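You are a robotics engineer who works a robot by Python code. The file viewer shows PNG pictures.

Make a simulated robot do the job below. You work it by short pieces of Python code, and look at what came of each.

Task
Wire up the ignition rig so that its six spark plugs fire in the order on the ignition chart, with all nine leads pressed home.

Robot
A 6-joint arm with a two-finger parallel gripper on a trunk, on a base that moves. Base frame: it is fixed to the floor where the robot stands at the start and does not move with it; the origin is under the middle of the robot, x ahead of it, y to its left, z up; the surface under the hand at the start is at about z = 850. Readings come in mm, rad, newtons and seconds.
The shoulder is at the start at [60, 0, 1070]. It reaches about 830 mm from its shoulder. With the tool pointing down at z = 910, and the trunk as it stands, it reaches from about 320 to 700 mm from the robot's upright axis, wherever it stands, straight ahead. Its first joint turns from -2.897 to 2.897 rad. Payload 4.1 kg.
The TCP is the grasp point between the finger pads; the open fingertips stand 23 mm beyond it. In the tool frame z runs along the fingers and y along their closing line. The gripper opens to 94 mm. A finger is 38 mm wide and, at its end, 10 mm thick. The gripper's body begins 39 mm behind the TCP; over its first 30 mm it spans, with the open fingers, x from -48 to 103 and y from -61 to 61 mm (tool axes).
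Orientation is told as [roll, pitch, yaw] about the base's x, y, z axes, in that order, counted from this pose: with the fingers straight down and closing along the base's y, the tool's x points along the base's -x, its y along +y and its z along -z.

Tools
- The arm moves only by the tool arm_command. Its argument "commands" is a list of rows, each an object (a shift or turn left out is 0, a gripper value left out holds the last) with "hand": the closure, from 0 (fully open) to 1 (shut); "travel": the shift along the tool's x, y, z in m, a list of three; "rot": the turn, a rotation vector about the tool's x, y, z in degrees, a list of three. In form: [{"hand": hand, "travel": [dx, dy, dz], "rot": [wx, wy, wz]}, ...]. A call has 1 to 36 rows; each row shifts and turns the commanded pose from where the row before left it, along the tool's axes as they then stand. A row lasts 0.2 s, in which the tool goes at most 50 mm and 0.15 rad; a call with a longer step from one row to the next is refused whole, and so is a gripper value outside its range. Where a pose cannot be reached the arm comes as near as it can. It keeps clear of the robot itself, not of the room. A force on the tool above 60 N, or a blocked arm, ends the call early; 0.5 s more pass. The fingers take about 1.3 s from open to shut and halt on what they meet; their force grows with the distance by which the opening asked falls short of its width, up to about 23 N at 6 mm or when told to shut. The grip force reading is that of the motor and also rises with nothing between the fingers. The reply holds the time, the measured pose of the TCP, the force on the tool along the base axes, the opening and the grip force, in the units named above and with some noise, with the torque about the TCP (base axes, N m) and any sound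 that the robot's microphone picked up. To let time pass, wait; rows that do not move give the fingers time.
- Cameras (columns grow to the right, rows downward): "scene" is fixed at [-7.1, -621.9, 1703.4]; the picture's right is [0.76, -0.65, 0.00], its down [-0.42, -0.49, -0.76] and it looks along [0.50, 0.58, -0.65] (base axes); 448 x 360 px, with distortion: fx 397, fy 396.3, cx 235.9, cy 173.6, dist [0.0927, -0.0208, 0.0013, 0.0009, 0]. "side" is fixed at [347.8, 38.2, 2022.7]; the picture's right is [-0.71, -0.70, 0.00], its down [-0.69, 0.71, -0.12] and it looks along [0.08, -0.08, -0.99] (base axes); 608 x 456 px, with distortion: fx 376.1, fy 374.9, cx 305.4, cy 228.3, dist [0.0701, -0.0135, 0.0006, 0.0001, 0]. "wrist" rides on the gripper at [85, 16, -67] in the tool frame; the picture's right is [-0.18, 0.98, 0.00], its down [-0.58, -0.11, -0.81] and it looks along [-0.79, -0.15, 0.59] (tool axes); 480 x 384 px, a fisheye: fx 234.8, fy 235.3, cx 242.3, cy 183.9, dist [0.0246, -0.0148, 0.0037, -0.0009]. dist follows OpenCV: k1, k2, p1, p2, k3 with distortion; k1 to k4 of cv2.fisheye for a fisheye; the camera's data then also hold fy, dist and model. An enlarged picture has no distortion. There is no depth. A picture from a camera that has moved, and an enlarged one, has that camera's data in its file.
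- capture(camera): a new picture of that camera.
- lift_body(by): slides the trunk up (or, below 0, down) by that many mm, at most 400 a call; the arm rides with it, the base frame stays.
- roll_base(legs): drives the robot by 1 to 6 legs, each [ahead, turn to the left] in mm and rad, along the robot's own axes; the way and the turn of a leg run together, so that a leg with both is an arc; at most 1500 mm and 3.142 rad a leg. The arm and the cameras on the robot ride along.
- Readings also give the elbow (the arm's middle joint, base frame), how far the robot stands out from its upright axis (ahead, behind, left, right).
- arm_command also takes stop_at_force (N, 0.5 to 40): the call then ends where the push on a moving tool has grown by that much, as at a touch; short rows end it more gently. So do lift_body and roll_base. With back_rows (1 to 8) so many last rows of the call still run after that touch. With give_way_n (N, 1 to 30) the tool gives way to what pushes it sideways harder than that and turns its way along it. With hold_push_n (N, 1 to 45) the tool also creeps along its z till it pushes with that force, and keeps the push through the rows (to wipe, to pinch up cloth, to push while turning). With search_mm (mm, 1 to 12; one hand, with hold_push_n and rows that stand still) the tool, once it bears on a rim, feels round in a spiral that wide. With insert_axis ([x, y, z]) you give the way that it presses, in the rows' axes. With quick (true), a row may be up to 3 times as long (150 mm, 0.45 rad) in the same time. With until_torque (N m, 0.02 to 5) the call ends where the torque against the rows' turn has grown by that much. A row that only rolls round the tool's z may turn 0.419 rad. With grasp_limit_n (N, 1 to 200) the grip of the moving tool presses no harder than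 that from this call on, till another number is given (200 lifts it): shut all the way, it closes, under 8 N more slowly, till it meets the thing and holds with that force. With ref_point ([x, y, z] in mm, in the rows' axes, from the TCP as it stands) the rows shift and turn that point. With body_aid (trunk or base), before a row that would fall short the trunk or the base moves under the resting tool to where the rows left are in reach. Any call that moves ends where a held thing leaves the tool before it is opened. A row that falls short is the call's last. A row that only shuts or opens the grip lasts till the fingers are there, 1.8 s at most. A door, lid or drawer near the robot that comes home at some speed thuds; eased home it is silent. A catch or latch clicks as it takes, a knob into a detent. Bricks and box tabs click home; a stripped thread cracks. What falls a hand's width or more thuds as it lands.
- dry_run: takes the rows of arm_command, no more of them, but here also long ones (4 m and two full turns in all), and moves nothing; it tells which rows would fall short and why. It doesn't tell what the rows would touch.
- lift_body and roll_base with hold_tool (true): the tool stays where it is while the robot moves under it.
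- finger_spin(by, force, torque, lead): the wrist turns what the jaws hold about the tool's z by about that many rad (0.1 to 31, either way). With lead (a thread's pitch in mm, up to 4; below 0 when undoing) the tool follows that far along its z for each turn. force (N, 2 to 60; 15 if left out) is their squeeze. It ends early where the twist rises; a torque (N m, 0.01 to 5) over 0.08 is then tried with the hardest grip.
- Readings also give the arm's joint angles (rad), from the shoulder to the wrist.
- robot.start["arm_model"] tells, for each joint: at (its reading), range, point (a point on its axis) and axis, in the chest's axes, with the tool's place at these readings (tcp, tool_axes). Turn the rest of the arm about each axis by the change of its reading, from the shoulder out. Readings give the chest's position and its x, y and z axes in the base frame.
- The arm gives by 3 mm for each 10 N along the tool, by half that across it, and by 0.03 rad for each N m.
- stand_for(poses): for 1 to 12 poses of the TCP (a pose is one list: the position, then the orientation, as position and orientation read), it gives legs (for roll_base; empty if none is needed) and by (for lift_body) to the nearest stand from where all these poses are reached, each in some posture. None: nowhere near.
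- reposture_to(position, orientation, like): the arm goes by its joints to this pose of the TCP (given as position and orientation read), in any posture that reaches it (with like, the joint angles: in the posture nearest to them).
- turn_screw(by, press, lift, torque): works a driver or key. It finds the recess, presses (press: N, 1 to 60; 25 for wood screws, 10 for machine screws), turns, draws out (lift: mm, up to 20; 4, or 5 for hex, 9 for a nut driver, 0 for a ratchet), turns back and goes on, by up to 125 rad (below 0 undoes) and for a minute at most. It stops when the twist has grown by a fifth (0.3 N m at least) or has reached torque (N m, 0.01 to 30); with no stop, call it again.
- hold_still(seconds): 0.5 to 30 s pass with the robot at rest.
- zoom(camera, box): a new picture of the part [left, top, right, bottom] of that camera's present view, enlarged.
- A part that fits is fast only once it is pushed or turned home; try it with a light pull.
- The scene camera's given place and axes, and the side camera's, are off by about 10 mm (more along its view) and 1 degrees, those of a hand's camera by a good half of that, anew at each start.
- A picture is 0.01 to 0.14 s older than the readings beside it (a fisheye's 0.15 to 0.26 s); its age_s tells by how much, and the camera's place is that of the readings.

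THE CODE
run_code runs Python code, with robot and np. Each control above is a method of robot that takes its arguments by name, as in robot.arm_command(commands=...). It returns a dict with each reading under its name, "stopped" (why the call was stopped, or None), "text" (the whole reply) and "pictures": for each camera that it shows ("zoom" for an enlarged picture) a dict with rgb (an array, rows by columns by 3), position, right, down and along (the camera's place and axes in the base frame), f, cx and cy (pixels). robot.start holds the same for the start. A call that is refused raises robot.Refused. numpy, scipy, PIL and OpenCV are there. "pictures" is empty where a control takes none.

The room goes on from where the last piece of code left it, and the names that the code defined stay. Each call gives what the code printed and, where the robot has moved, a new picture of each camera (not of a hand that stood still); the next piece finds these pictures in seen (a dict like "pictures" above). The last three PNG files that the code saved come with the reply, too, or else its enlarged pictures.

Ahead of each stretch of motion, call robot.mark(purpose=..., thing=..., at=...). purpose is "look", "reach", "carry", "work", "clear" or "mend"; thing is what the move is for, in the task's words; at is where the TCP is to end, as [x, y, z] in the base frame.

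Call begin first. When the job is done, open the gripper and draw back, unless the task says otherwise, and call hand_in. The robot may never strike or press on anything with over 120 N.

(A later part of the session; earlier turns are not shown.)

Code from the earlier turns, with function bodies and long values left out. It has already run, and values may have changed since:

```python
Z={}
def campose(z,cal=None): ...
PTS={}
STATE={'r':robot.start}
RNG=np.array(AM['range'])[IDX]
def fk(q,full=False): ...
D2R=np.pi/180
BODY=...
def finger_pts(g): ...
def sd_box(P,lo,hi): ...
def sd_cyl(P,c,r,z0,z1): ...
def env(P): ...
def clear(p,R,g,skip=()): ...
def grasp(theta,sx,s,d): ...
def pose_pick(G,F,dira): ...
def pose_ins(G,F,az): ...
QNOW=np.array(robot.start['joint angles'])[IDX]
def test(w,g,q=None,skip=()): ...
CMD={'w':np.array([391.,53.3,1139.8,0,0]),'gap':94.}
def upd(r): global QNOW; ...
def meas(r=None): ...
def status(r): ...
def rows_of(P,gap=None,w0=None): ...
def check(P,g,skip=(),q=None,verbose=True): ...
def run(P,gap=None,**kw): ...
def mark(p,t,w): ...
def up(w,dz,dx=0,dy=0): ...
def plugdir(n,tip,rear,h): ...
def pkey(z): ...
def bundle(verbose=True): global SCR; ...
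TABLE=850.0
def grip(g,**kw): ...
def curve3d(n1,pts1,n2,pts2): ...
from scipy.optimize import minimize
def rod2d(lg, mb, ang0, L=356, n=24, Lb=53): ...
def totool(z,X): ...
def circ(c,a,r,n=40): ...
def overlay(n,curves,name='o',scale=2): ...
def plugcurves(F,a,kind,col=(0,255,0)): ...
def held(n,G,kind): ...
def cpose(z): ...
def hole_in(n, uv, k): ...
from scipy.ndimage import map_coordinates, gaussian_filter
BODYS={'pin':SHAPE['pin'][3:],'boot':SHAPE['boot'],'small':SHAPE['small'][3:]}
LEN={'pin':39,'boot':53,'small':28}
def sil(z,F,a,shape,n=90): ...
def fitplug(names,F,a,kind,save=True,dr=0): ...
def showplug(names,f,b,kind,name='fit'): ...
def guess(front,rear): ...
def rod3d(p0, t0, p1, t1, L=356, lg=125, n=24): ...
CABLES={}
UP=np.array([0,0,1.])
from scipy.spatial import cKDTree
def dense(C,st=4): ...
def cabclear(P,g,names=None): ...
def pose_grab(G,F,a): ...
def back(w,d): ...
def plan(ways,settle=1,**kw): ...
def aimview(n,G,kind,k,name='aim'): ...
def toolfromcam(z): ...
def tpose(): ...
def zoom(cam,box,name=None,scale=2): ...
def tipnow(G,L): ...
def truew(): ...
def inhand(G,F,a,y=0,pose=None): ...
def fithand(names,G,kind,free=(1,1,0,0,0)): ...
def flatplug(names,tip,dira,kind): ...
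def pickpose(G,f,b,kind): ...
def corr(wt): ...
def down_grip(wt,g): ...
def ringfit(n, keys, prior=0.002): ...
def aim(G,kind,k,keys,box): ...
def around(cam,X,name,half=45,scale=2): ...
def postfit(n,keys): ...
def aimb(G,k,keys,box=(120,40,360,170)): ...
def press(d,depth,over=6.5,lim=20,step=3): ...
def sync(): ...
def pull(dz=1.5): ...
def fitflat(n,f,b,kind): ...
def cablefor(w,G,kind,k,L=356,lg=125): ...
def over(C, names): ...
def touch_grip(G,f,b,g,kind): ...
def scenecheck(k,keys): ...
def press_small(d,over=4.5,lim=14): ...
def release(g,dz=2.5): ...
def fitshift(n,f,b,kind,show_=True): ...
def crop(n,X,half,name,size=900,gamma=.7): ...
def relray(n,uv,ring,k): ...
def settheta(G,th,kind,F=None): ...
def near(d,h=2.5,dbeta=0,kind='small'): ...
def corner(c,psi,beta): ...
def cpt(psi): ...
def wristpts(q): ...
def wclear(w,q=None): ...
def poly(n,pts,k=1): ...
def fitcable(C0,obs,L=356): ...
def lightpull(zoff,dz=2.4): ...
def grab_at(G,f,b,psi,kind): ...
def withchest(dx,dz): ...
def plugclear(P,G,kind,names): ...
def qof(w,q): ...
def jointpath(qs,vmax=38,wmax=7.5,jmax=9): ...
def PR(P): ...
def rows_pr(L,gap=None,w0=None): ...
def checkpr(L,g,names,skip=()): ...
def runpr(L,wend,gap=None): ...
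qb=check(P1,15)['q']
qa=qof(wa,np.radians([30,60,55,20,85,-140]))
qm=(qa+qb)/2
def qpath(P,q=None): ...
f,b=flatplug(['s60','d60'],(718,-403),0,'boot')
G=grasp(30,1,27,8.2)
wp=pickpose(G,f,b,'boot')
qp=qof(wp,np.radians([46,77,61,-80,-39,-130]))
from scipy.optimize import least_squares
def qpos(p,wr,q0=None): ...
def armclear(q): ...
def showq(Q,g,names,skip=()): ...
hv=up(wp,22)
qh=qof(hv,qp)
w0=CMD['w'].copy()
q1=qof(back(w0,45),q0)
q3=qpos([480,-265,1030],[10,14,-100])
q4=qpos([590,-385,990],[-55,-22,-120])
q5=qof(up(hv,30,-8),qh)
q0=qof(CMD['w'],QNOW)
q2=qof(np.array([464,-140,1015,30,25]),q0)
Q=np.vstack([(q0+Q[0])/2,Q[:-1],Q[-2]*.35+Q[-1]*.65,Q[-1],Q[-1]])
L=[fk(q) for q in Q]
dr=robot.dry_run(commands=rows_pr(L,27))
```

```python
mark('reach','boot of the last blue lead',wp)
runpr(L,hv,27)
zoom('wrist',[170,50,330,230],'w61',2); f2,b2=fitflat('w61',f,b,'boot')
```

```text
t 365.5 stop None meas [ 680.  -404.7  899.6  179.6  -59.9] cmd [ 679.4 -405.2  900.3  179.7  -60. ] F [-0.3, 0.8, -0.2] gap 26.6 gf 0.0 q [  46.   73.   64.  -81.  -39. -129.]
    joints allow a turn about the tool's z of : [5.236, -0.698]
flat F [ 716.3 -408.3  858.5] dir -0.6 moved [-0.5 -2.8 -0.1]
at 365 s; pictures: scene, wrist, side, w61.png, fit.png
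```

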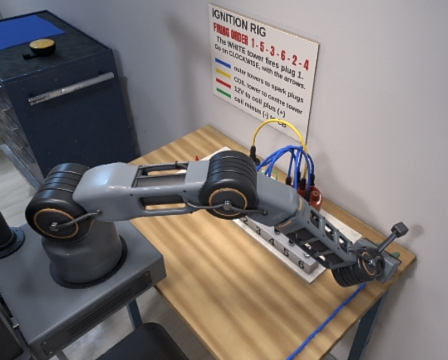

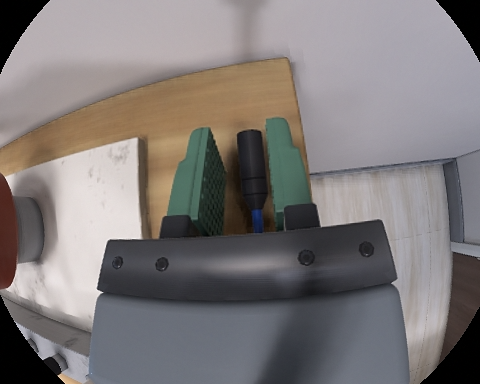

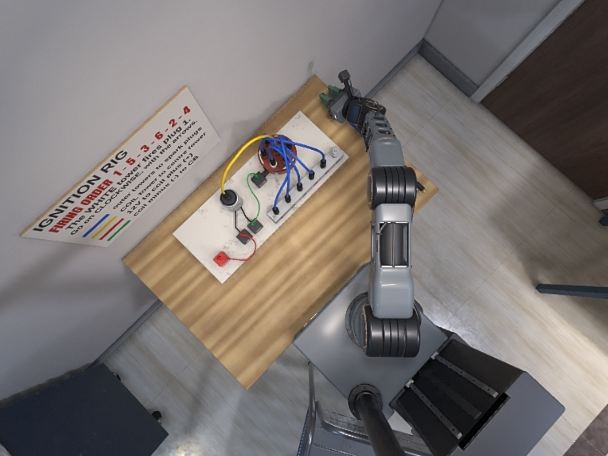

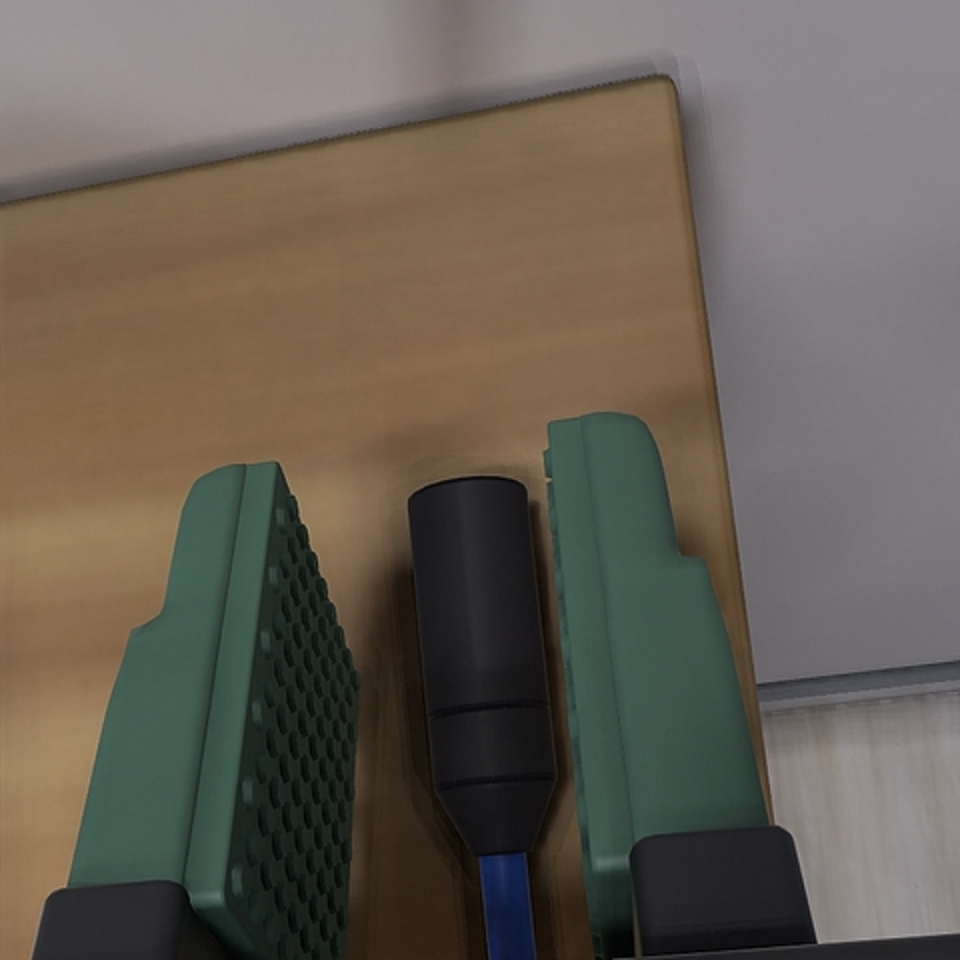

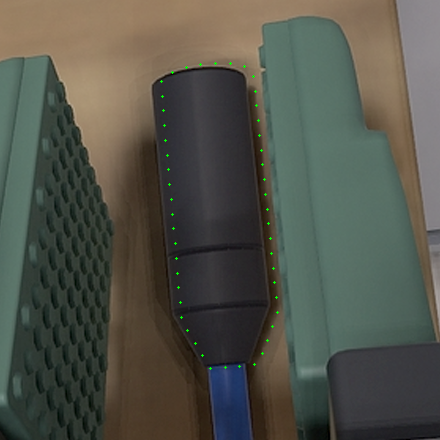

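```python
def fitflat(n,f,b,kind,rng=2.4):
    z=Z[n]; ims=[gaussian_filter(np.sqrt(z['rgb'][...,c].astype(float)),.7) for c in range(3)]; h=TABLE+BODYS[kind][0][1]; d0=np.arctan2(b[1],b[0]); L=LEN[kind]
    rgb=gaussian_filter(z['rgb'].astype(float),(.7,.7,0)); chroma=(rgb[...,0]-rgb[...,2])/(rgb.sum(2)+20)*10
    C=f-b*L/2
    def pose(x):
        a=np.array([np.cos(d0+x[2]/20),np.sin(d0+x[2]/20),0]); return np.array([C[0]+x[0],C[1]+x[1],h])+a*L/2,a
    def score(x,wmm):
        F,a=pose(x); w=max(1.,wmm*z['f']/abs((F-campose(z)[0])@campose(z)[1][:,2]))
        p,nn=sil(z,F,a,BODYS[kind],120); sg=np.sign(((p-p.mean(0))*nn).sum(1))[:,None]; nn=nn*sg
        d=map_coordinates(chroma,(p+w*nn).T[::-1],order=1,mode='nearest')-map_coordinates(chroma,(p-w*nn).T[::-1],order=1,mode='nearest')
        return -np.tanh(d/1.5).mean()
    g=np.arange(-rng,rng+.1,1.2)
    x=min([np.array([i,j,0.]) for i in g for j in g],key=lambda x:score(x,1))
    for wmm,st in [(.7,.6),(.3,.3)]:
        x=minimize(score,x,args=(wmm,),method='Nelder-Mead',options=dict(initial_simplex=np.vstack([x,x+st*np.eye(3)]),xatol=.03,fatol=1e-4,maxfev=200)).x
    F,a=pose(x); showplug([n],F,a,kind); print('flat F',F,'dir %.1f'%np.degrees(np.arctan2(a[1],a[0])),'moved',x); return F,a
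f2,b2=fitflat('w61',f,b,'boot')
def dragsim(ends,X0,lg=125,mu=.7,mp=120,n=20,Lc=356,Lp=46,rp=7.5):
    # ends: list of (rear point, direction in which the cable leaves); X0: nodes 1..n (cable) + tip node
    ds=Lc/n; kb=(lg/ds)**3; ks=kb*40; X=X0.copy(); out=[]
    m=np.r_[np.full(n-1,ds),ds/2+mp/2,mp/2]; rad=np.r_[np.full(n-1,3.5),rp,rp]; l0=np.r_[ds,np.full(n,ds),Lp]; kc=kb*2
    for p0,t0 in ends:
      for it in range(2):
        if it==0: Xp=X.copy()
        N=kc*np.maximum(850+rad-X[:,2],0)
        def E(x):
            V=x.reshape(-1,3); Y=np.vstack([p0-t0*ds,p0,V]); d=np.diff(Y,axis=0); l=np.linalg.norm(d,axis=1); sc=(ds/l0)[:,None]; c=np.diff(d*sc,axis=0)
            low=np.minimum(V[:,2]-850-rad,0); s=(V-Xp)[:,:2]; sn=np.sqrt((s**2).sum(1)+.04)
            e=.5*kb*(c**2).sum()+.5*ks*((l-l0)**2).sum()+(m*V[:,2]).sum()+.5*kc*(low**2).sum()+mu*(N*sn).sum()
            gc=np.zeros_like(d); gc[1:]+=kb*c; gc[:-1]-=kb*c
            gd=ks*((l-l0)/l)[:,None]*d+gc*sc
            g=np.zeros_like(Y); g[1:]+=gd; g[:-1]-=gd; g=g[2:]; g[:,2]+=m+kc*low; g[:,:2]+=mu*(N/sn)[:,None]*s
            return e,g.ravel()
        X=minimize(E,X.ravel(),jac=True,method='L-BFGS-B',options=dict(maxiter=2500,maxfun=4000,ftol=1e-12)).x.reshape(-1,3)
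      out.append(X.copy())
    return out
def line0(r0,r1,n=20,Lp=46):
    u=(r1-r0)/np.linalg.norm(r1-r0); X=np.array([r0+u*356*(i+1)/n for i in range(n)]+[r0+u*(356+Lp)]); X[:,2]=853.45; X[-2:,2]=857.4; return X
wp=pickpose(G,f2,b2,'boot'); qg=qof(wp,QNOW)
hv6=pose_ins(G,PTS['P6']+UP*8,265); q6=qof(hv6,np.radians([44,58,73,22,72,-145])); print(hv6,np.degrees(q6).round())
qa1=qof(up(wp,40,-4,3),qg); qa2=qpos([635,-385,975],[-62,-22,-128],qg); qa3=qpos([600,-372,1010],[-30,8,-130],qg); qa4=qof(up(hv6,22,8,-22)+[0,0,0,6,-14],q6); print(np.degrees(qa4).round())
Q=jointpath([qg,qa1,qa2,qa3,qa4,q6]); showq(Q,17,['A','E','D'],skip=('P6',))
def ends_of(Q,kind):
    o=[]
    for q in Q:
        p,R=fk(q); a=R@G['a']; o.append((p+R@G['F']-a*LEN[kind],-a))
    return o
import time; t=time.time()
S=dragsim(ends_of(Q,'boot'),line0(f2-52*b2,np.array([311,-404,857.])))
for X in S: d_=X[-1]-X[-2]; print('tip',X[-1].round(),'dip %.0f'%np.degrees(np.arcsin(-d_[2]/np.linalg.norm(d_))),'apex',X[:,2].max().round(),'miny',X[:,1].min().round())
print(time.time()-t)
```

```text
flat F [ 716.4 -406.9  858.5] dir -0.6 moved [-0.4 -1.4 -0.1]
[ 539.6 -298.8  984.2   85.    30. ] [  44.   52.   76.   24.   73. -140.]
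[  42.   48.   76.   13.   67. -139.]
[  46   70   68  -80  -39 -130] [ 676. -404.  915.] z [ 0.9 -0.  -0.5] [(37.2, 'finger', 'table')] cab 123 (80, 'rail')
[  45   63   76  -77  -36 -129] [ 665. -396.  943.] z [ 0.8 -0.1 -0.5] [(63.9, 'finger', 'table')] cab 107 (84, 'P6')
[  44   57   83  -71  -31 -128] [ 652. -389.  956.] z [ 0.8 -0.1 -0.6] [(75.6, 'block', 'rail')] cab 91 (80, 'P6')
[  43   53   89  -66  -26 -128] [ 640. -385.  966.] z [ 0.8 -0.2 -0.6] [(74.9, 'block', 'rail')] cab 79 (81, 'P6')
[  42   49   91  -60  -20 -128] [ 634. -386.  982.] z [ 0.7 -0.3 -0.6] [(87.1, 'block', 'rail')] cab 75 (82, 'cabA')
[  41   46   93  -53  -13 -128] [ 630. -387.  999.] z [ 0.7 -0.3 -0.6] [(102.1, 'block', 'P5')] cab 74 (80, 'cabA')
[  39   43   94  -45   -7 -129] [ 626. -383. 1011.] z [ 0.6 -0.4 -0.7] [(103.9, 'block', 'P5')] cab 72 (79, 'cabA')
[  38   42   95  -39   -1 -129] [ 618. -378. 1016.] z [ 0.6 -0.4 -0.7] [(103.4, 'block', 'P5')] cab 71 (75, 'cabA')
[  37   41   95  -32    5 -130] [ 606. -373. 1014.] z [ 0.5 -0.4 -0.8] [(98.8, 'block', 'P5')] cab 70 (72, 'cabA')
[  37   41   95  -27   11 -130] [ 592. -371. 1006.] z [ 0.4 -0.4 -0.8] [(92.3, 'block', 'P5')] cab 66 (70, 'cabA')
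[  38   41   94  -22   18 -131] [ 580. -370. 1000.] z [ 0.3 -0.4 -0.9] [(90.2, 'block', 'P5')] cab 66 (73, 'cabA')
[  38   41   92  -17   25 -132] [ 570. -368.  999.] z [ 0.2 -0.3 -0.9] [(89.2, 'finger', 'rail')] cab 69 (77, 'cabA')
[  38   42   89  -12   33 -133] [ 563. -366. 1000.] z [ 0.1 -0.3 -0.9] [(86.9, 'finger', 'rail')] cab 73 (83, 'cabA')
[  39   43   85   -7   42 -134] [ 558. -361. 1003.] z [ 0.1 -0.2 -1. ] [(86.7, 'finger', 'rail')] cab 77 (90, 'cabA')
[  39   44   82   -2   50 -135] [ 555. -354. 1007.] z [ 0.  -0.1 -1. ] [(87.6, 'finger', 'rail')] cab 77 (97, 'cabA')
[  40   46   79    3   57 -137] [ 552. -345. 1010.] z [ 0.  0. -1.] [(89.1, 'finger', 'rail')] cab 75 (103, 'cabA')
[  41   47   77    8   63 -138] [ 550. -333. 1010.] z [-0.   0.2 -1. ] [(77.6, 'finger', 'P5')] cab 72 (106, 'cabA')
[  42   48   76   13   68 -139] [ 547. -320. 1006.] z [-0.   0.3 -1. ] [(61.8, 'finger', 'P5')] cab 63 (105, 'cabA')
[  43   50   76   18   71 -140] [ 543. -308.  996.] z [ 0.   0.4 -0.9] [(46.6, 'finger', 'P5')] cab 49 (104, 'cabA')
[  44   52   76   24   73 -140] [ 540. -299.  984.] z [ 0.   0.5 -0.9] [(34.4, 'finger', 'P5')] cab 38 (103, 'cabA')
tip [ 263. -404.  858.] dip -1 apex 894.0 miny -404.0
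tip [ 261. -404.  858.] dip -1 apex 921.0 miny -404.0
tip [ 255. -412.  859.] dip -2 apex 935.0 miny -412.0
tip [ 257. -422.  859.] dip -2 apex 947.0 miny -422.0
tip [ 257. -422.  857.] dip -0 apex 964.0 miny -422.0
tip [ 258. -422.  857.] dip 0 apex 982.0 miny -422.0
tip [ 264. -418.  857.] dip 2 apex 995.0 miny -418.0
tip [ 266. -417.  857.] dip 4 apex 1002.0 miny -417.0
tip [ 266. -417.  857.] dip 3 apex 1002.0 miny -417.0
tip [ 267. -417.  857.] dip 1 apex 997.0 miny -417.0
tip [ 267. -417.  857.] dip 0 apex 996.0 miny -417.0
tip [ 267. -417.  857.] dip 2 apex 999.0 miny -417.0
tip [ 267. -416.  857.] dip 6 apex 1005.0 miny -416.0
tip [ 267. -416.  857.] dip 11 apex 1014.0 miny -416.0
tip [ 270. -411.  857.] dip 16 apex 1025.0 miny -411.0
tip [ 273. -404.  857.] dip 22 apex 1037.0 miny -404.0
tip [ 273. -404.  857.] dip 28 apex 1045.0 miny -404.0
tip [ 273. -404.  857.] dip 33 apex 1051.0 miny -404.0
tip [ 273. -404.  857.] dip 39 apex 1052.0 miny -404.0
tip [ 273. -404.  857.] dip 47 apex 1052.0 miny -404.0
8.687392711639404
at 365 s; pictures: fit.png
```

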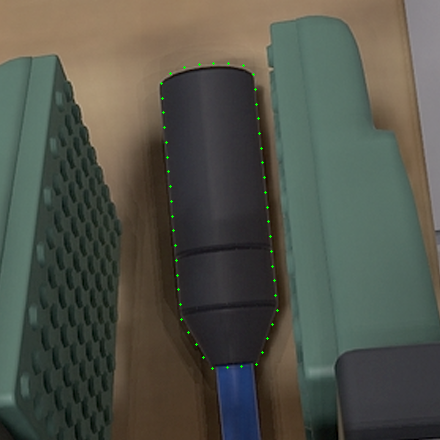

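```python
def qaz(p,j5,j6,azc,q0):
    # TCP at p, wrist joints j5,j6 given, last joint such that the cable leaves toward azimuth azc
    def res(x):
        pp,R=fk(np.r_[x[:3],np.radians([j5,j6]),x[3]]); a=-R@G['a']; return np.r_[pp-np.array(p,float),100*(a@[-np.sin(azc*D2R),np.cos(azc*D2R),0])]
    s=least_squares(res,np.r_[q0[:3],q0[5]]); return np.r_[s.x[:3],np.radians([j5,j6]),s.x[3]]
def simshow(Q,mus=(.7,.15)):
    En=ends_of(Q,'boot'); SS=[dragsim(En,line0(f2-52*b2,np.array([311,-404,857.])),mu=mu) for mu in mus]
    for i,(p0,t0) in enumerate(En):
        s='rear %s az %.0f el %.0f'%(p0.round(),np.degrees(np.arctan2(t0[1],t0[0]))%360,np.degrees(np.arcsin(t0[2])))
        for S in SS:
            X=S[i]; d_=X[-1]-X[-2]; s+=' | tip %s dip %.0f'%(X[-1].round(),np.degrees(np.arcsin(-d_[2]/np.linalg.norm(d_))))
        print(s)
    return SS
qa1=qof(up(wp,45,4,6)+[0,0,0,-2,2],qg); qa2=qaz([660,-375,990],-62,-22,174,qa1); qa3=qaz([622,-355,1030],-30,8,176,qa2); qa4=qof(up(hv6,34,14,-22)+[0,0,0,6,-16],q6); print([np.degrees(q).round() for q in (qa1,qa2,qa3,qa4)])
Q=jointpath([qg,qa1,qa2,qa3,qa4,q6]); showq(Q,17,['A','E','D'],skip=('P6',)); SS=simshow(Q)
```

```text
[array([  45.,   68.,   68.,  -81.,  -35., -127.]), array([  41.,   51.,   88.,  -62.,  -22., -156.]), array([  35.,   39.,   95.,  -30.,    8., -221.]), array([  41.,   47.,   75.,   11.,   67., -137.])]
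[  45   70   67  -80  -36 -127] [ 683. -402.  915.] z [ 0.8 -0.  -0.5] [(37.1, 'finger', 'table')] cab 121 (80, 'rail')
[  43   62   75  -78  -31 -131] [ 679. -391.  949.] z [ 0.8 -0.1 -0.6] [(68.3, 'finger', 'wall')] cab 106 (87, 'P6')
[  42   57   82  -72  -28 -140] [ 671. -382.  968.] z [ 0.8 -0.1 -0.6] [(76.2, 'finger', 'wall')] cab 92 (85, 'cabA')
[  41   53   86  -66  -25 -149] [ 663. -376.  980.] z [ 0.8 -0.2 -0.6] [(83.6, 'finger', 'wall')] cab 82 (77, 'cabA')
[  40   50   89  -61  -21 -158] [ 660. -375.  994.] z [ 0.8 -0.2 -0.6] [(87.6, 'finger', 'wall')] cab 77 (73, 'cabA')
[  39   48   90  -57  -18 -167] [ 658. -374. 1006.] z [ 0.8 -0.3 -0.6] [(89.8, 'finger', 'wall')] cab 75 (72, 'cabA')
[  39   46   91  -53  -15 -176] [ 656. -372. 1015.] z [ 0.7 -0.3 -0.6] [(90.1, 'cam', 'wall')] cab 72 (72, 'cabA')
[  38   44   92  -50  -12 -185] [ 655. -370. 1023.] z [ 0.7 -0.3 -0.6] [(86.8, 'cam', 'wall')] cab 70 (71, 'cabA')
[  37   43   93  -47   -9 -194] [ 652. -367. 1030.] z [ 0.7 -0.4 -0.6] [(84.4, 'cam', 'wall')] cab 66 (71, 'cabA')
[  36   42   94  -43   -6 -203] [ 648. -364. 1035.] z [ 0.7 -0.4 -0.7] [(83.2, 'cam', 'wall')] cab 61 (70, 'cabA')
[  36   40   94  -39   -2 -211] [ 643. -360. 1038.] z [ 0.6 -0.4 -0.7] [(83.5, 'cam', 'wall')] cab 55 (67, 'cabA')
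[  35   39   95  -33    4 -220] [ 630. -356. 1035.] z [ 0.5 -0.4 -0.7] [(85.1, 'cam', 'wall')] cab 49 (63, 'cabA')
[  35   39   95  -28   10 -221] [ 616. -355. 1027.] z [ 0.5 -0.4 -0.8] [(86.7, 'cam', 'wall')] cab 46 (62, 'cabA')
[  35   39   94  -25   15 -217] [ 608. -355. 1023.] z [ 0.4 -0.4 -0.8] [(86.5, 'cam', 'wall')] cab 48 (63, 'cabA')
[  35   39   93  -22   18 -213] [ 602. -356. 1021.] z [ 0.3 -0.4 -0.8] [(86.9, 'cam', 'wall')] cab 53 (66, 'cabA')
[  35   40   92  -20   22 -208] [ 598. -357. 1020.] z [ 0.3 -0.4 -0.9] [(88.3, 'body', 'P5')] cab 58 (69, 'cabA')
[  36   40   91  -18   25 -204] [ 594. -358. 1020.] z [ 0.3 -0.4 -0.9] [(88.0, 'body', 'P5')] cab 61 (72, 'cabA')
[  36   40   90  -17   28 -198] [ 590. -358. 1021.] z [ 0.2 -0.3 -0.9] [(88.9, 'body', 'P5')] cab 61 (75, 'cabA')
[  36   40   88  -15   31 -193] [ 587. -358. 1021.] z [ 0.2 -0.3 -0.9] [(91.0, 'body', 'P5')] cab 61 (78, 'cabA')
[  36   41   87  -13   34 -188] [ 584. -358. 1022.] z [ 0.2 -0.3 -0.9] [(94.1, 'body', 'P5')] cab 62 (81, 'cabA')
[  36   41   86  -12   37 -182] [ 581. -358. 1023.] z [ 0.1 -0.3 -0.9] [(98.2, 'body', 'P5')] cab 64 (85, 'cabA')
[  37   41   85  -10   40 -177] [ 578. -357. 1024.] z [ 0.1 -0.2 -1. ] [(100.6, 'finger', 'rail')] cab 67 (88, 'cabA')
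[  37   42   83   -8   43 -172] [ 576. -356. 1025.] z [ 0.1 -0.2 -1. ] [(101.6, 'finger', 'rail')] cab 71 (91, 'cabA')
[  37   42   82   -6   46 -166] [ 573. -354. 1026.] z [ 0.1 -0.2 -1. ] [(102.6, 'finger', 'rail')] cab 76 (94, 'cabA')
[  38   43   81   -5   49 -161] [ 571. -352. 1026.] z [ 0.1 -0.1 -1. ] [(102.7, 'finger', 'P5')] cab 76 (97, 'cabA')
[  38   43   80   -3   52 -156] [ 568. -349. 1027.] z [ 0.1 -0.1 -1. ] [(100.5, 'finger', 'P5')] cab 75 (100, 'cabA')
[  38   44   79   -1   55 -151] [ 566. -346. 1027.] z [ 0. -0. -1.] [(97.9, 'finger', 'P5')] cab 74 (103, 'cabA')
[  39   44   78    2   58 -146] [ 563. -341. 1027.] z [ 0.  0. -1.] [(94.0, 'finger', 'P5')] cab 74 (105, 'cabA')
[  40   45   77    5   61 -141] [ 560. -336. 1026.] z [ 0.   0.1 -1. ] [(87.8, 'finger', 'P5')] cab 73 (107, 'cabA')
[  40   46   76    8   65 -138] [ 557. -328. 1023.] z [-0.   0.2 -1. ] [(77.9, 'finger', 'P5')] cab 71 (108, 'cabA')
[  41   48   76   13   68 -137] [ 552. -317. 1015.] z [-0.   0.3 -1. ] [(63.6, 'finger', 'P5')] cab 61 (107, 'cabA')
[  43   50   76   18   71 -138] [ 546. -308. 1001.] z [ 0.   0.4 -0.9] [(48.0, 'finger', 'P5')] cab 49 (104, 'cabA')
[  44   52   76   24   73 -140] [ 540. -299.  984.] z [ 0.   0.5 -0.9] [(34.4, 'finger', 'P5')] cab 38 (103, 'cabA')
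rear [ 668. -401.  896.] az 178 el 2 | tip [ 270. -405.  858.] dip -1 | tip [ 270. -405.  858.] dip -1
rear [ 663. -391.  930.] az 176 el 3 | tip [ 272. -405.  857.] dip -0 | tip [ 274. -407.  857.] dip -0
rear [ 654. -384.  949.] az 175 el 5 | tip [ 273. -408.  857.] dip -0 | tip [ 273. -409.  857.] dip -0
rear [ 646. -379.  963.] az 175 el 6 | tip [ 273. -412.  857.] dip -0 | tip [ 270. -410.  857.] dip -0
rear [ 642. -380.  977.] az 174 el 8 | tip [ 273. -412.  857.] dip -0 | tip [ 270. -409.  857.] dip 0
rear [ 640. -381.  991.] az 174 el 10 | tip [ 273. -412.  857.] dip 0 | tip [ 273. -408.  857.] dip 0
rear [ 638. -381. 1002.] az 175 el 12 | tip [ 273. -412.  857.] dip 4 | tip [ 277. -407.  857.] dip 0
rear [ 635. -380. 1012.] az 176 el 15 | tip [ 275. -412.  857.] dip 8 | tip [ 278. -407.  857.] dip 4
rear [ 633. -379. 1021.] az 177 el 19 | tip [ 276. -411.  857.] dip 11 | tip [ 279. -407.  857.] dip 8
rear [ 629. -377. 1028.] az 178 el 23 | tip [ 277. -411.  857.] dip 14 | tip [ 279. -407.  857.] dip 11
rear [ 623. -375. 1033.] az 178 el 28 | tip [ 277. -411.  857.] dip 15 | tip [ 279. -407.  857.] dip 12
rear [ 611. -371. 1033.] az 177 el 34 | tip [ 277. -411.  857.] dip 10 | tip [ 269. -407.  857.] dip 15
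rear [ 595. -367. 1025.] az 175 el 37 | tip [ 276. -411.  857.] dip 6 | tip [ 251. -406.  857.] dip 14
rear [ 586. -365. 1021.] az 171 el 39 | tip [ 276. -411.  857.] dip 5 | tip [ 242. -405.  857.] dip 13
rear [ 579. -363. 1018.] az 168 el 39 | tip [ 276. -412.  857.] dip 4 | tip [ 236. -404.  857.] dip 13
rear [ 574. -361. 1017.] az 164 el 40 | tip [ 276. -412.  857.] dip 4 | tip [ 233. -404.  857.] dip 13
rear [ 569. -359. 1017.] az 160 el 40 | tip [ 276. -412.  857.] dip 5 | tip [ 232. -403.  857.] dip 13
rear [ 566. -357. 1017.] az 156 el 41 | tip [ 275. -412.  857.] dip 5 | tip [ 232. -403.  857.] dip 13
rear [ 563. -354. 1017.] az 152 el 42 | tip [ 275. -412.  857.] dip 6 | tip [ 232. -403.  857.] dip 14
rear [ 561. -350. 1018.] az 148 el 43 | tip [ 275. -412.  857.] dip 8 | tip [ 233. -401.  857.] dip 15
rear [ 559. -347. 1019.] az 143 el 44 | tip [ 275. -412.  857.] dip 9 | tip [ 234. -391.  857.] dip 15
rear [ 558. -344. 1021.] az 139 el 46 | tip [ 275. -412.  857.] dip 11 | tip [ 236. -375.  857.] dip 16
rear [ 557. -340. 1022.] az 134 el 48 | tip [ 275. -412.  857.] dip 13 | tip [ 237. -353.  857.] dip 17
rear [ 556. -336. 1024.] az 129 el 50 | tip [ 275. -412.  857.] dip 15 | tip [ 239. -325.  857.] dip 18
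rear [ 556. -332. 1026.] az 125 el 52 | tip [ 275. -412.  857.] dip 18 | tip [ 243. -295.  857.] dip 20
rear [ 556. -328. 1027.] az 119 el 55 | tip [ 275. -411.  857.] dip 20 | tip [ 250. -264.  857.] dip 22
rear [ 556. -323. 1029.] az 114 el 58 | tip [ 275. -411.  857.] dip 23 | tip [ 259. -232.  857.] dip 24
rear [ 556. -318. 1030.] az 108 el 61 | tip [ 280. -402.  857.] dip 25 | tip [ 271. -201.  857.] dip 26
rear [ 556. -312. 1030.] az 102 el 65 | tip [ 284. -395.  857.] dip 28 | tip [ 284. -171.  857.] dip 29
rear [ 555. -305. 1029.] az 95 el 70 | tip [ 284. -394.  857.] dip 31 | tip [ 294. -151.  857.] dip 32
rear [ 552. -295. 1025.] az 89 el 76 | tip [ 284. -394.  857.] dip 35 | tip [ 294. -144.  857.] dip 35
rear [ 547. -286. 1013.] az 84 el 83 | tip [ 284. -394.  857.] dip 40 | tip [ 285. -128.  857.] dip 37
code202:9: RuntimeWarning: invalid value encountered in arcsin
  s='rear %s az %.0f el %.0f'%(p0.round(),np.degrees(np.arctan2(t0[1],t0[0]))%360,np.degrees(np.arcsin(t0[2])))
rear [ 541. -279.  999.] az 89 el nan | tip [ 284. -394.  857.] dip 52 | tip [ 270. -119.  857.] dip 37
at 365 s; pictures: none, as the robot has not moved
```

```python
qa1=qof(up(wp,45,4,6)+[0,0,0,-2,2],qg); qa2=qpos([660,-378,990],[-62,-22,-146],qa1); qa3=qpos([622,-358,1032],[-30,10,-160],qa2); qa4=qof(up(hv6,34,14,-22)+[0,0,0,12,-14],q6); print([np.degrees(q).round() for q in (qa1,qa2,qa3,qa4)])
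Q=jointpath([qg,qa1,qa2,qa3,qa4,q6]); showq(Q,17,['A','E','D'],skip=('P6',)); SS=simshow(Q,(.8,.35,.15))
```

```text
[array([  45.,   68.,   68.,  -81.,  -35., -127.]), array([  41.,   51.,   88.,  -62.,  -22., -146.]), array([  35.,   39.,   94.,  -30.,   10., -160.]), array([  41.,   49.,   73.,   11.,   71., -143.])]
[  45   70   67  -81  -36 -127] [ 683. -402.  915.] z [ 0.8 -0.  -0.5] [(37.1, 'finger', 'table')] cab 121 (80, 'rail')
[  43   62   75  -77  -31 -131] [ 678. -392.  949.] z [ 0.8 -0.1 -0.6] [(68.8, 'finger', 'wall')] cab 106 (87, 'P6')
[  42   55   83  -69  -27 -140] [ 667. -381.  971.] z [ 0.8 -0.2 -0.6] [(79.3, 'finger', 'wall')] cab 88 (82, 'cabA')
[  41   50   88  -60  -21 -147] [ 660. -378.  996.] z [ 0.8 -0.2 -0.6] [(85.7, 'finger', 'wall')] cab 77 (75, 'cabA')
[  38   45   91  -51  -13 -153] [ 656. -376. 1020.] z [ 0.7 -0.3 -0.6] [(88.3, 'finger', 'wall')] cab 71 (74, 'cabA')
[  36   42   93  -43   -4 -157] [ 648. -369. 1036.] z [ 0.6 -0.4 -0.7] [(94.4, 'cam', 'wall')] cab 63 (73, 'cabA')
[  35   40   94  -35    4 -159] [ 636. -362. 1038.] z [ 0.5 -0.4 -0.7] [(97.2, 'cam', 'wall')] cab 56 (69, 'cabA')
[  35   39   94  -30   10 -160] [ 622. -358. 1032.] z [ 0.5 -0.4 -0.8] [(103.7, 'cam', 'wall')] cab 51 (65, 'cabA')
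[  35   39   93  -25   16 -160] [ 608. -357. 1024.] z [ 0.4 -0.4 -0.8] [(98.9, 'block', 'P5')] cab 51 (65, 'cabA')
[  35   40   92  -22   22 -159] [ 597. -356. 1019.] z [ 0.3 -0.4 -0.9] [(96.7, 'block', 'P5')] cab 54 (68, 'cabA')
[  35   40   90  -18   29 -157] [ 587. -355. 1017.] z [ 0.2 -0.3 -0.9] [(97.2, 'block', 'P5')] cab 59 (71, 'cabA')
[  36   41   88  -14   35 -156] [ 579. -354. 1016.] z [ 0.1 -0.3 -0.9] [(94.7, 'finger', 'rail')] cab 66 (76, 'cabA')
[  36   42   85  -11   42 -154] [ 572. -352. 1017.] z [ 0.1 -0.2 -1. ] [(94.0, 'finger', 'rail')] cab 68 (82, 'cabA')
[  37   43   82   -8   48 -152] [ 566. -348. 1019.] z [ 0.  -0.1 -1. ] [(95.1, 'finger', 'rail')] cab 69 (88, 'cabA')
[  38   44   80   -4   55 -150] [ 562. -344. 1021.] z [-0.  -0.1 -1. ] [(92.6, 'finger', 'P5')] cab 69 (95, 'cabA')
[  38   45   77    0   60 -147] [ 558. -339. 1023.] z [-0.  0. -1.] [(87.6, 'finger', 'P5')] cab 70 (101, 'cabA')
[  39   46   75    4   66 -145] [ 556. -332. 1024.] z [-0.1  0.1 -1. ] [(82.1, 'finger', 'P5')] cab 71 (107, 'cabA')
[  40   48   73    9   70 -143] [ 554. -325. 1022.] z [-0.1  0.2 -1. ] [(74.6, 'finger', 'P5')] cab 70 (110, 'cabA')
[  41   49   73   14   72 -142] [ 552. -317. 1013.] z [-0.   0.3 -0.9] [(62.6, 'finger', 'P5')] cab 60 (110, 'cabA')
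[  43   51   74   19   73 -141] [ 547. -308. 1000.] z [ 0.   0.4 -0.9] [(47.8, 'finger', 'P5')] cab 49 (106, 'cabA')
[  44   52   76   24   73 -140] [ 540. -299.  984.] z [ 0.   0.5 -0.9] [(34.4, 'finger', 'P5')] cab 38 (103, 'cabA')
rear [ 668. -401.  896.] az 178 el 2 | tip [ 270. -405.  858.] dip -1 | tip [ 270. -405.  858.] dip -1 | tip [ 270. -405.  858.] dip -1
rear [ 663. -392.  930.] az 176 el 3 | tip [ 272. -405.  857.] dip -0 | tip [ 273. -406.  857.] dip -0 | tip [ 273. -407.  857.] dip -0
rear [ 651. -382.  953.] az 173 el 5 | tip [ 272. -411.  857.] dip -0 | tip [ 273. -412.  857.] dip -0 | tip [ 271. -410.  857.] dip -0
rear [ 643. -378.  978.] az 168 el 6 | tip [ 272. -411.  857.] dip 0 | tip [ 273. -412.  857.] dip -0 | tip [ 272. -410.  857.] dip 0
rear [ 638. -374. 1003.] az 162 el 9 | tip [ 278. -410.  857.] dip 4 | tip [ 282. -408.  857.] dip 1 | tip [ 283. -403.  857.] dip 0
rear [ 629. -365. 1020.] az 156 el 12 | tip [ 280. -409.  857.] dip 9 | tip [ 284. -407.  857.] dip 6 | tip [ 286. -400.  857.] dip 4
rear [ 617. -356. 1024.] az 151 el 17 | tip [ 280. -409.  857.] dip 8 | tip [ 284. -407.  857.] dip 6 | tip [ 286. -400.  857.] dip 4
rear [ 602. -349. 1019.] az 146 el 22 | tip [ 280. -409.  857.] dip 4 | tip [ 284. -407.  857.] dip 3 | tip [ 283. -399.  857.] dip 2
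rear [ 589. -345. 1013.] az 141 el 27 | tip [ 280. -409.  857.] dip 2 | tip [ 284. -407.  857.] dip 1 | tip [ 273. -392.  857.] dip 3
rear [ 579. -342. 1010.] az 136 el 32 | tip [ 280. -409.  857.] dip 2 | tip [ 284. -407.  857.] dip 2 | tip [ 265. -385.  857.] dip 4
rear [ 570. -339. 1010.] az 131 el 37 | tip [ 280. -409.  857.] dip 4 | tip [ 284. -407.  857.] dip 3 | tip [ 258. -372.  857.] dip 6
rear [ 563. -336. 1011.] az 126 el 42 | tip [ 280. -409.  857.] dip 7 | tip [ 284. -407.  857.] dip 6 | tip [ 247. -335.  857.] dip 10
rear [ 558. -332. 1014.] az 121 el 47 | tip [ 280. -409.  857.] dip 10 | tip [ 283. -407.  857.] dip 10 | tip [ 243. -296.  857.] dip 13
rear [ 554. -327. 1018.] az 116 el 52 | tip [ 280. -409.  857.] dip 15 | tip [ 283. -406.  857.] dip 14 | tip [ 246. -258.  857.] dip 17
rear [ 552. -322. 1022.] az 111 el 57 | tip [ 280. -408.  857.] dip 19 | tip [ 284. -400.  857.] dip 18 | tip [ 254. -222.  857.] dip 22
rear [ 550. -316. 1027.] az 106 el 62 | tip [ 280. -408.  857.] dip 25 | tip [ 286. -385.  857.] dip 23 | tip [ 266. -192.  857.] dip 26
rear [ 550. -309. 1030.] az 102 el 68 | tip [ 280. -408.  857.] dip 30 | tip [ 286. -376.  857.] dip 28 | tip [ 279. -168.  857.] dip 30
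rear [ 550. -302. 1030.] az 98 el 73 | tip [ 280. -408.  857.] dip 34 | tip [ 286. -375.  857.] dip 33 | tip [ 281. -164.  857.] dip 34
rear [ 551. -294. 1024.] az 97 el 79 | tip [ 281. -407.  857.] dip 37 | tip [ 286. -375.  857.] dip 37 | tip [ 281. -163.  857.] dip 37
rear [ 547. -287. 1012.] az 95 el 84 | tip [ 280. -407.  857.] dip 41 | tip [ 286. -375.  857.] dip 41 | tip [ 271. -151.  857.] dip 38
rear [ 541. -279.  999.] az 89 el nan | tip [ 280. -408.  857.] dip 50 | tip [ 258. -386.  857.] dip 44 | tip [ 256. -145.  857.] dip 37
at 365 s; pictures: none, as the robot has not moved
```

```python
hv6=pose_ins(G,PTS['P6']+UP*8,275); q6=qof(hv6,q6)
def carry6(qg,wp):
    qa1=qof(up(wp,45,4,6)+[0,0,0,-2,2],qg); qa2=qpos([664,-380,995],[-62,-22,-146],qa1); qa3=qpos([632,-362,1052],[-30,12,-160],qa2); qa35=qpos([588,-340,1056],[-3,58,-156],qa3); qa4=qof(up(hv6,36,14,-10)+[0,0,0,4,-4],q6)
    Q=jointpath([qg,qa1,qa2,qa3,qa35,qa4,q6]); return np.vstack([qg*.6+Q[0]*.4,Q[:-1],Q[-2]*.35+Q[-1]*.65,Q[-1]])
Q=carry6(qg,wp); showq(Q,17,['A','E','D'],skip=('P6',)); SS=simshow(np.vstack([Q,[qof(up(hv6,-19),q6),qof(up(hv6,-38),q6)]]),(.8,.35,.15))
print(robot.dry_run(commands=rows_pr([fk(qg)]+[fk(q) for q in Q]))['text'])
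```

```text
[  45   74   64  -80  -38 -129] [ 681. -405.  893.] z [ 0.9 -0.  -0.5] [(14.7, 'finger', 'table')] cab 127 (60, 'table')
[  45   70   67  -81  -36 -127] [ 683. -402.  915.] z [ 0.8 -0.  -0.5] [(36.4, 'finger', 'table')] cab 121 (80, 'rail')
[  43   62   75  -77  -32 -131] [ 679. -392.  948.] z [ 0.8 -0.1 -0.6] [(68.0, 'finger', 'wall')] cab 107 (87, 'P6')
[  42   56   83  -70  -27 -139] [ 669. -383.  972.] z [ 0.8 -0.2 -0.6] [(76.9, 'finger', 'wall')] cab 90 (84, 'cabA')
[  40   50   87  -61  -21 -147] [ 664. -381. 1000.] z [ 0.8 -0.2 -0.6] [(81.2, 'finger', 'wall')] cab 81 (77, 'cabA')
[  38   46   89  -52  -13 -152] [ 664. -380. 1031.] z [ 0.7 -0.3 -0.6] [(80.5, 'finger', 'wall')] cab 79 (80, 'cabA')
[  36   42   91  -44   -4 -156] [ 659. -375. 1051.] z [ 0.7 -0.4 -0.6] [(85.1, 'finger', 'wall')] cab 74 (81, 'cabA')
[  35   39   91  -36    4 -159] [ 648. -367. 1058.] z [ 0.6 -0.4 -0.7] [(88.6, 'cam', 'wall')] cab 67 (80, 'cabA')
[  34   38   91  -31   11 -160] [ 635. -363. 1054.] z [ 0.5 -0.4 -0.8] [(93.6, 'cam', 'wall')] cab 62 (76, 'cabA')
[  34   39   91  -27   17 -160] [ 621. -360. 1045.] z [ 0.4 -0.4 -0.8] [(101.1, 'cam', 'wall')] cab 61 (75, 'cabA')
[  34   39   89  -22   24 -160] [ 610. -360. 1042.] z [ 0.3 -0.4 -0.9] [(107.3, 'cam', 'wall')] cab 64 (78, 'cabA')
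[  35   39   87  -18   31 -159] [ 603. -359. 1043.] z [ 0.2 -0.4 -0.9] [(112.5, 'cam', 'wall')] cab 71 (84, 'cabA')
[  35   40   83  -14   39 -158] [ 598. -357. 1048.] z [ 0.2 -0.3 -0.9] [(117.3, 'cam', 'wall')] cab 81 (92, 'cabA')
[  35   41   79  -10   47 -158] [ 594. -353. 1053.] z [ 0.1 -0.2 -1. ] [(122.6, 'cam', 'wall')] cab 82 (100, 'cabA')
[  36   42   76   -6   54 -157] [ 590. -346. 1056.] z [ 0.1 -0.1 -1. ] [(118.9, 'finger', 'P5')] cab 80 (106, 'cabA')
[  36   44   74   -1   60 -156] [ 586. -336. 1055.] z [ 0. -0. -1.] [(109.9, 'finger', 'P5')] cab 77 (109, 'cabA')
[  37   45   72    2   66 -154] [ 580. -329. 1051.] z [-0.   0.1 -1. ] [(99.6, 'finger', 'P5')] cab 74 (111, 'cabA')
[  38   47   70    5   71 -151] [ 573. -322. 1045.] z [-0.1  0.1 -1. ] [(89.6, 'finger', 'P5')] cab 72 (113, 'cabA')
[  39   49   69    9   75 -149] [ 567. -316. 1039.] z [-0.1  0.2 -1. ] [(80.3, 'finger', 'P5')] cab 64 (115, 'cabA')
[  40   51   67   12   79 -147] [ 561. -312. 1031.] z [-0.1  0.3 -0.9] [(71.2, 'finger', 'P5')] cab 56 (116, 'cabA')
[  42   53   67   17   81 -146] [ 556. -308. 1017.] z [-0.1  0.4 -0.9] [(59.3, 'finger', 'P5')] cab 51 (117, 'cabA')
[  42   54   70   19   79 -146] [ 548. -302.  996.] z [-0.1  0.5 -0.9] [(41.9, 'finger', 'P5')] cab 43 (107, 'cabA')
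[  43   55   71   20   78 -146] [ 543. -299.  984.] z [-0.   0.5 -0.9] [(34.3, 'finger', 'P5')] cab 38 (101, 'cabA')
rear [ 666. -405.  873.] az 179 el 1 | tip [ 265. -404.  857.] dip -0 | tip [ 265. -404.  857.] dip -0 | tip [ 265. -404.  857.] dip -0
rear [ 668. -401.  895.] az 178 el 2 | tip [ 270. -405.  858.] dip -1 | tip [ 270. -405.  858.] dip -1 | tip [ 270. -405.  858.] dip -1
rear [ 663. -392.  929.] az 176 el 3 | tip [ 272. -405.  857.] dip -0 | tip [ 273. -406.  857.] dip -0 | tip [ 274. -407.  857.] dip -0
rear [ 653. -383.  954.] az 173 el 4 | tip [ 272. -407.  857.] dip -0 | tip [ 274. -410.  857.] dip -0 | tip [ 273. -410.  857.] dip -0
rear [ 647. -381.  982.] az 168 el 5 | tip [ 276. -407.  857.] dip 0 | tip [ 277. -409.  857.] dip 0 | tip [ 278. -408.  857.] dip 0
rear [ 646. -379. 1013.] az 162 el 7 | tip [ 289. -404.  857.] dip 6 | tip [ 292. -404.  857.] dip 3 | tip [ 295. -399.  857.] dip 1
rear [ 640. -372. 1035.] az 156 el 10 | tip [ 296. -401.  857.] dip 11 | tip [ 299. -401.  857.] dip 9 | tip [ 301. -394.  857.] dip 7
rear [ 629. -362. 1044.] az 151 el 15 | tip [ 296. -401.  857.] dip 14 | tip [ 300. -401.  857.] dip 12 | tip [ 302. -394.  857.] dip 10
rear [ 616. -355. 1041.] az 146 el 20 | tip [ 296. -401.  857.] dip 10 | tip [ 300. -401.  857.] dip 9 | tip [ 301. -393.  857.] dip 8
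rear [ 602. -350. 1034.] az 142 el 25 | tip [ 296. -401.  857.] dip 7 | tip [ 299. -401.  857.] dip 7 | tip [ 292. -389.  857.] dip 7
rear [ 592. -347. 1032.] az 137 el 30 | tip [ 296. -401.  857.] dip 8 | tip [ 299. -401.  857.] dip 8 | tip [ 288. -386.  857.] dip 9
rear [ 585. -344. 1036.] az 132 el 35 | tip [ 296. -401.  857.] dip 12 | tip [ 299. -401.  857.] dip 11 | tip [ 288. -384.  857.] dip 12
rear [ 581. -340. 1042.] az 128 el 40 | tip [ 296. -401.  857.] dip 17 | tip [ 299. -400.  857.] dip 16 | tip [ 280. -342.  857.] dip 18
rear [ 579. -334. 1049.] az 125 el 46 | tip [ 296. -401.  857.] dip 23 | tip [ 301. -395.  857.] dip 22 | tip [ 281. -301.  857.] dip 23
rear [ 577. -326. 1055.] az 122 el 51 | tip [ 300. -396.  857.] dip 27 | tip [ 306. -381.  857.] dip 26 | tip [ 287. -267.  857.] dip 28
rear [ 574. -315. 1057.] az 120 el 57 | tip [ 304. -389.  857.] dip 30 | tip [ 309. -369.  857.] dip 30 | tip [ 291. -243.  857.] dip 33
rear [ 569. -307. 1055.] az 117 el 63 | tip [ 304. -388.  857.] dip 33 | tip [ 310. -367.  857.] dip 32 | tip [ 292. -231.  857.] dip 36
rear [ 565. -300. 1052.] az 113 el 69 | tip [ 304. -388.  857.] dip 36 | tip [ 310. -366.  857.] dip 35 | tip [ 292. -220.  857.] dip 38
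rear [ 560. -295. 1048.] az 108 el 75 | tip [ 304. -388.  857.] dip 40 | tip [ 310. -366.  857.] dip 39 | tip [ 291. -214.  857.] dip 41
rear [ 556. -290. 1043.] az 101 el 81 | tip [ 304. -388.  857.] dip 45 | tip [ 309. -366.  857.] dip 45 | tip [ 287. -209.  857.] dip 45
rear [ 553. -288. 1031.] az 101 el 87 | tip [ 304. -388.  857.] dip 51 | tip [ 309. -366.  857.] dip 52 | tip [ 276. -201.  857.] dip 46
rear [ 546. -282. 1010.] az 102 el 89 | tip [ 304. -388.  857.] dip 50 | tip [ 275. -377.  857.] dip 49 | tip [ 252. -191.  857.] dip 40
rear [ 541. -279.  999.] az 12 el nan | tip [ 304. -388.  857.] dip 47 | tip [ 258. -383.  857.] dip 44 | tip [ 240. -187.  857.] dip 37
rear [ 541. -279.  980.] az 135 el nan | tip [ 304. -388.  857.] dip 36 | tip [ 243. -389.  857.] dip 36 | tip [ 228. -183.  857.] dip 31
rear [ 541. -279.  961.] az 99 el nan | tip [ 304. -388.  857.] dip 26 | tip [ 231. -393.  857.] dip 29 | tip [ 218. -180.  857.] dip 25
every row is in reach
at 365 s; pictures: scene, wrist, side
```

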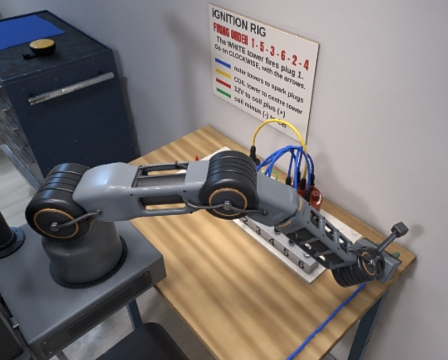

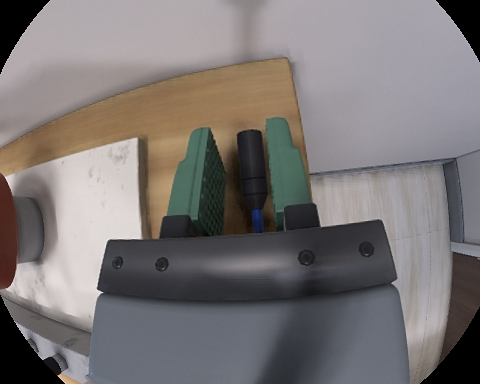

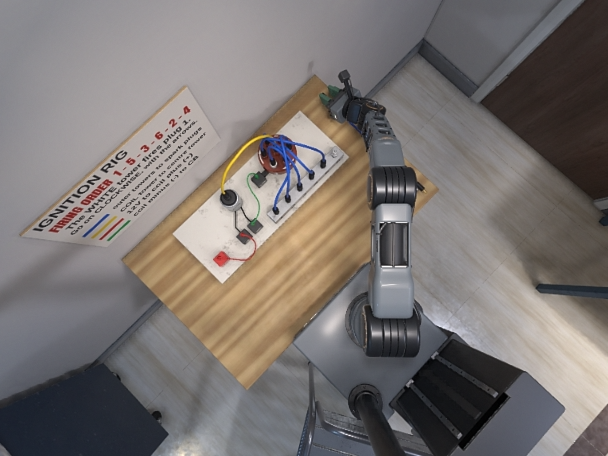

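```python
G=touch_grip(G,f2,b2,27,'boot')
r=STATE['r']; print({k:r[k] for k in r if 'open' in k or 'grip' in k})
gapnow=[r[k] for k in r if 'open' in k][0]
if 15.5<gapnow<17.8 and 27<G['theta']<33:
    hv6=pose_ins(G,PTS['P6']+UP*9,275); q6=qof(hv6,q6); wp=CMD['w'].copy(); qg=qof(wp,QNOW)
    Q=carry6(qg,wp); L=[fk(q) for q in Q]+[fk(Q[-1])]
    mark('carry','boot of the last blue lead to spark plug 6',hv6)
    runpr(L,hv6)
    d=aimb(G,'P6',[])
    around('side',np.array([420,-340,900.]),'ov2',220); around('scene',np.array([420,-340,930.]),'ov1',220)
```

```text
t 366.5 stop None meas [ 681.6 -405.1  882.4  179.5  -59.9] cmd [ 679.8 -406.2  883.5  179.4  -60. ] F [-1.0, 0.3, -0.8] gap 26.6 gf 0.0 q [  46.   76.   61.  -80.  -39. -129.]
    joints allow a turn about the tool's z of : [5.236, -0.698]
flat F [ 716.1 -406.3  858.5] dir -0.8 moved [-0.3  0.7 -0.1]
t 368.6 stop stopped in row 8: the force on the tool changed by as much as was asked; the commanded pose now lies on the row's line, as far along as the tool got meas [ 679.3 -406.5  878.3  179.5  -59.9] cmd [ 679.3 -406.5  878.3  179.5  -59.9] F [0.5, 0.7, 1.2] gap 26.6 gf 0.0 q [  46.   77.   61.  -80.  -39. -129.]
    joints allow a turn about the tool's z of : [5.236, -0.698]
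    stopped in row 8 : the force on the tool changed by as much as was asked; the commanded pose now lies on the row's line, as far along as the tool got
true [ 678.9 -405.3  877.   179.6  -59.8] aim [ 678.7 -405.7  878.3  179.4  -60. ]
t 369.4 stop None meas [ 679.2 -406.8  878.2  179.5  -59.9] cmd [ 679.3 -406.5  878.3  179.5  -59.9] F [0.1, -0.7, 0.2] gap 16.4 gf 22.9 q [  46.   77.   61.  -80.  -39. -129.]
    mean force : [0.2, -0.02, 0.39]
    joints allow a turn about the tool's z of : [5.236, -0.698]
in hand F [ 3.1 -0.1 42.3] theta 30.2 moved [0.2 0.8]
s = 27.8
{'gripper_force': 22.9}
Traceback (most recent call last):
  File "code205", line 3, in <module>
    gapnow=[r[k] for k in r if 'open' in k][0]
           ~~~~~~~~~~~~~~~~~~~~~~~~~~~~~~~~^^^
IndexError: list index out of range
at 369 s; pictures: scene, wrist, side, fit.png, o1.png
```

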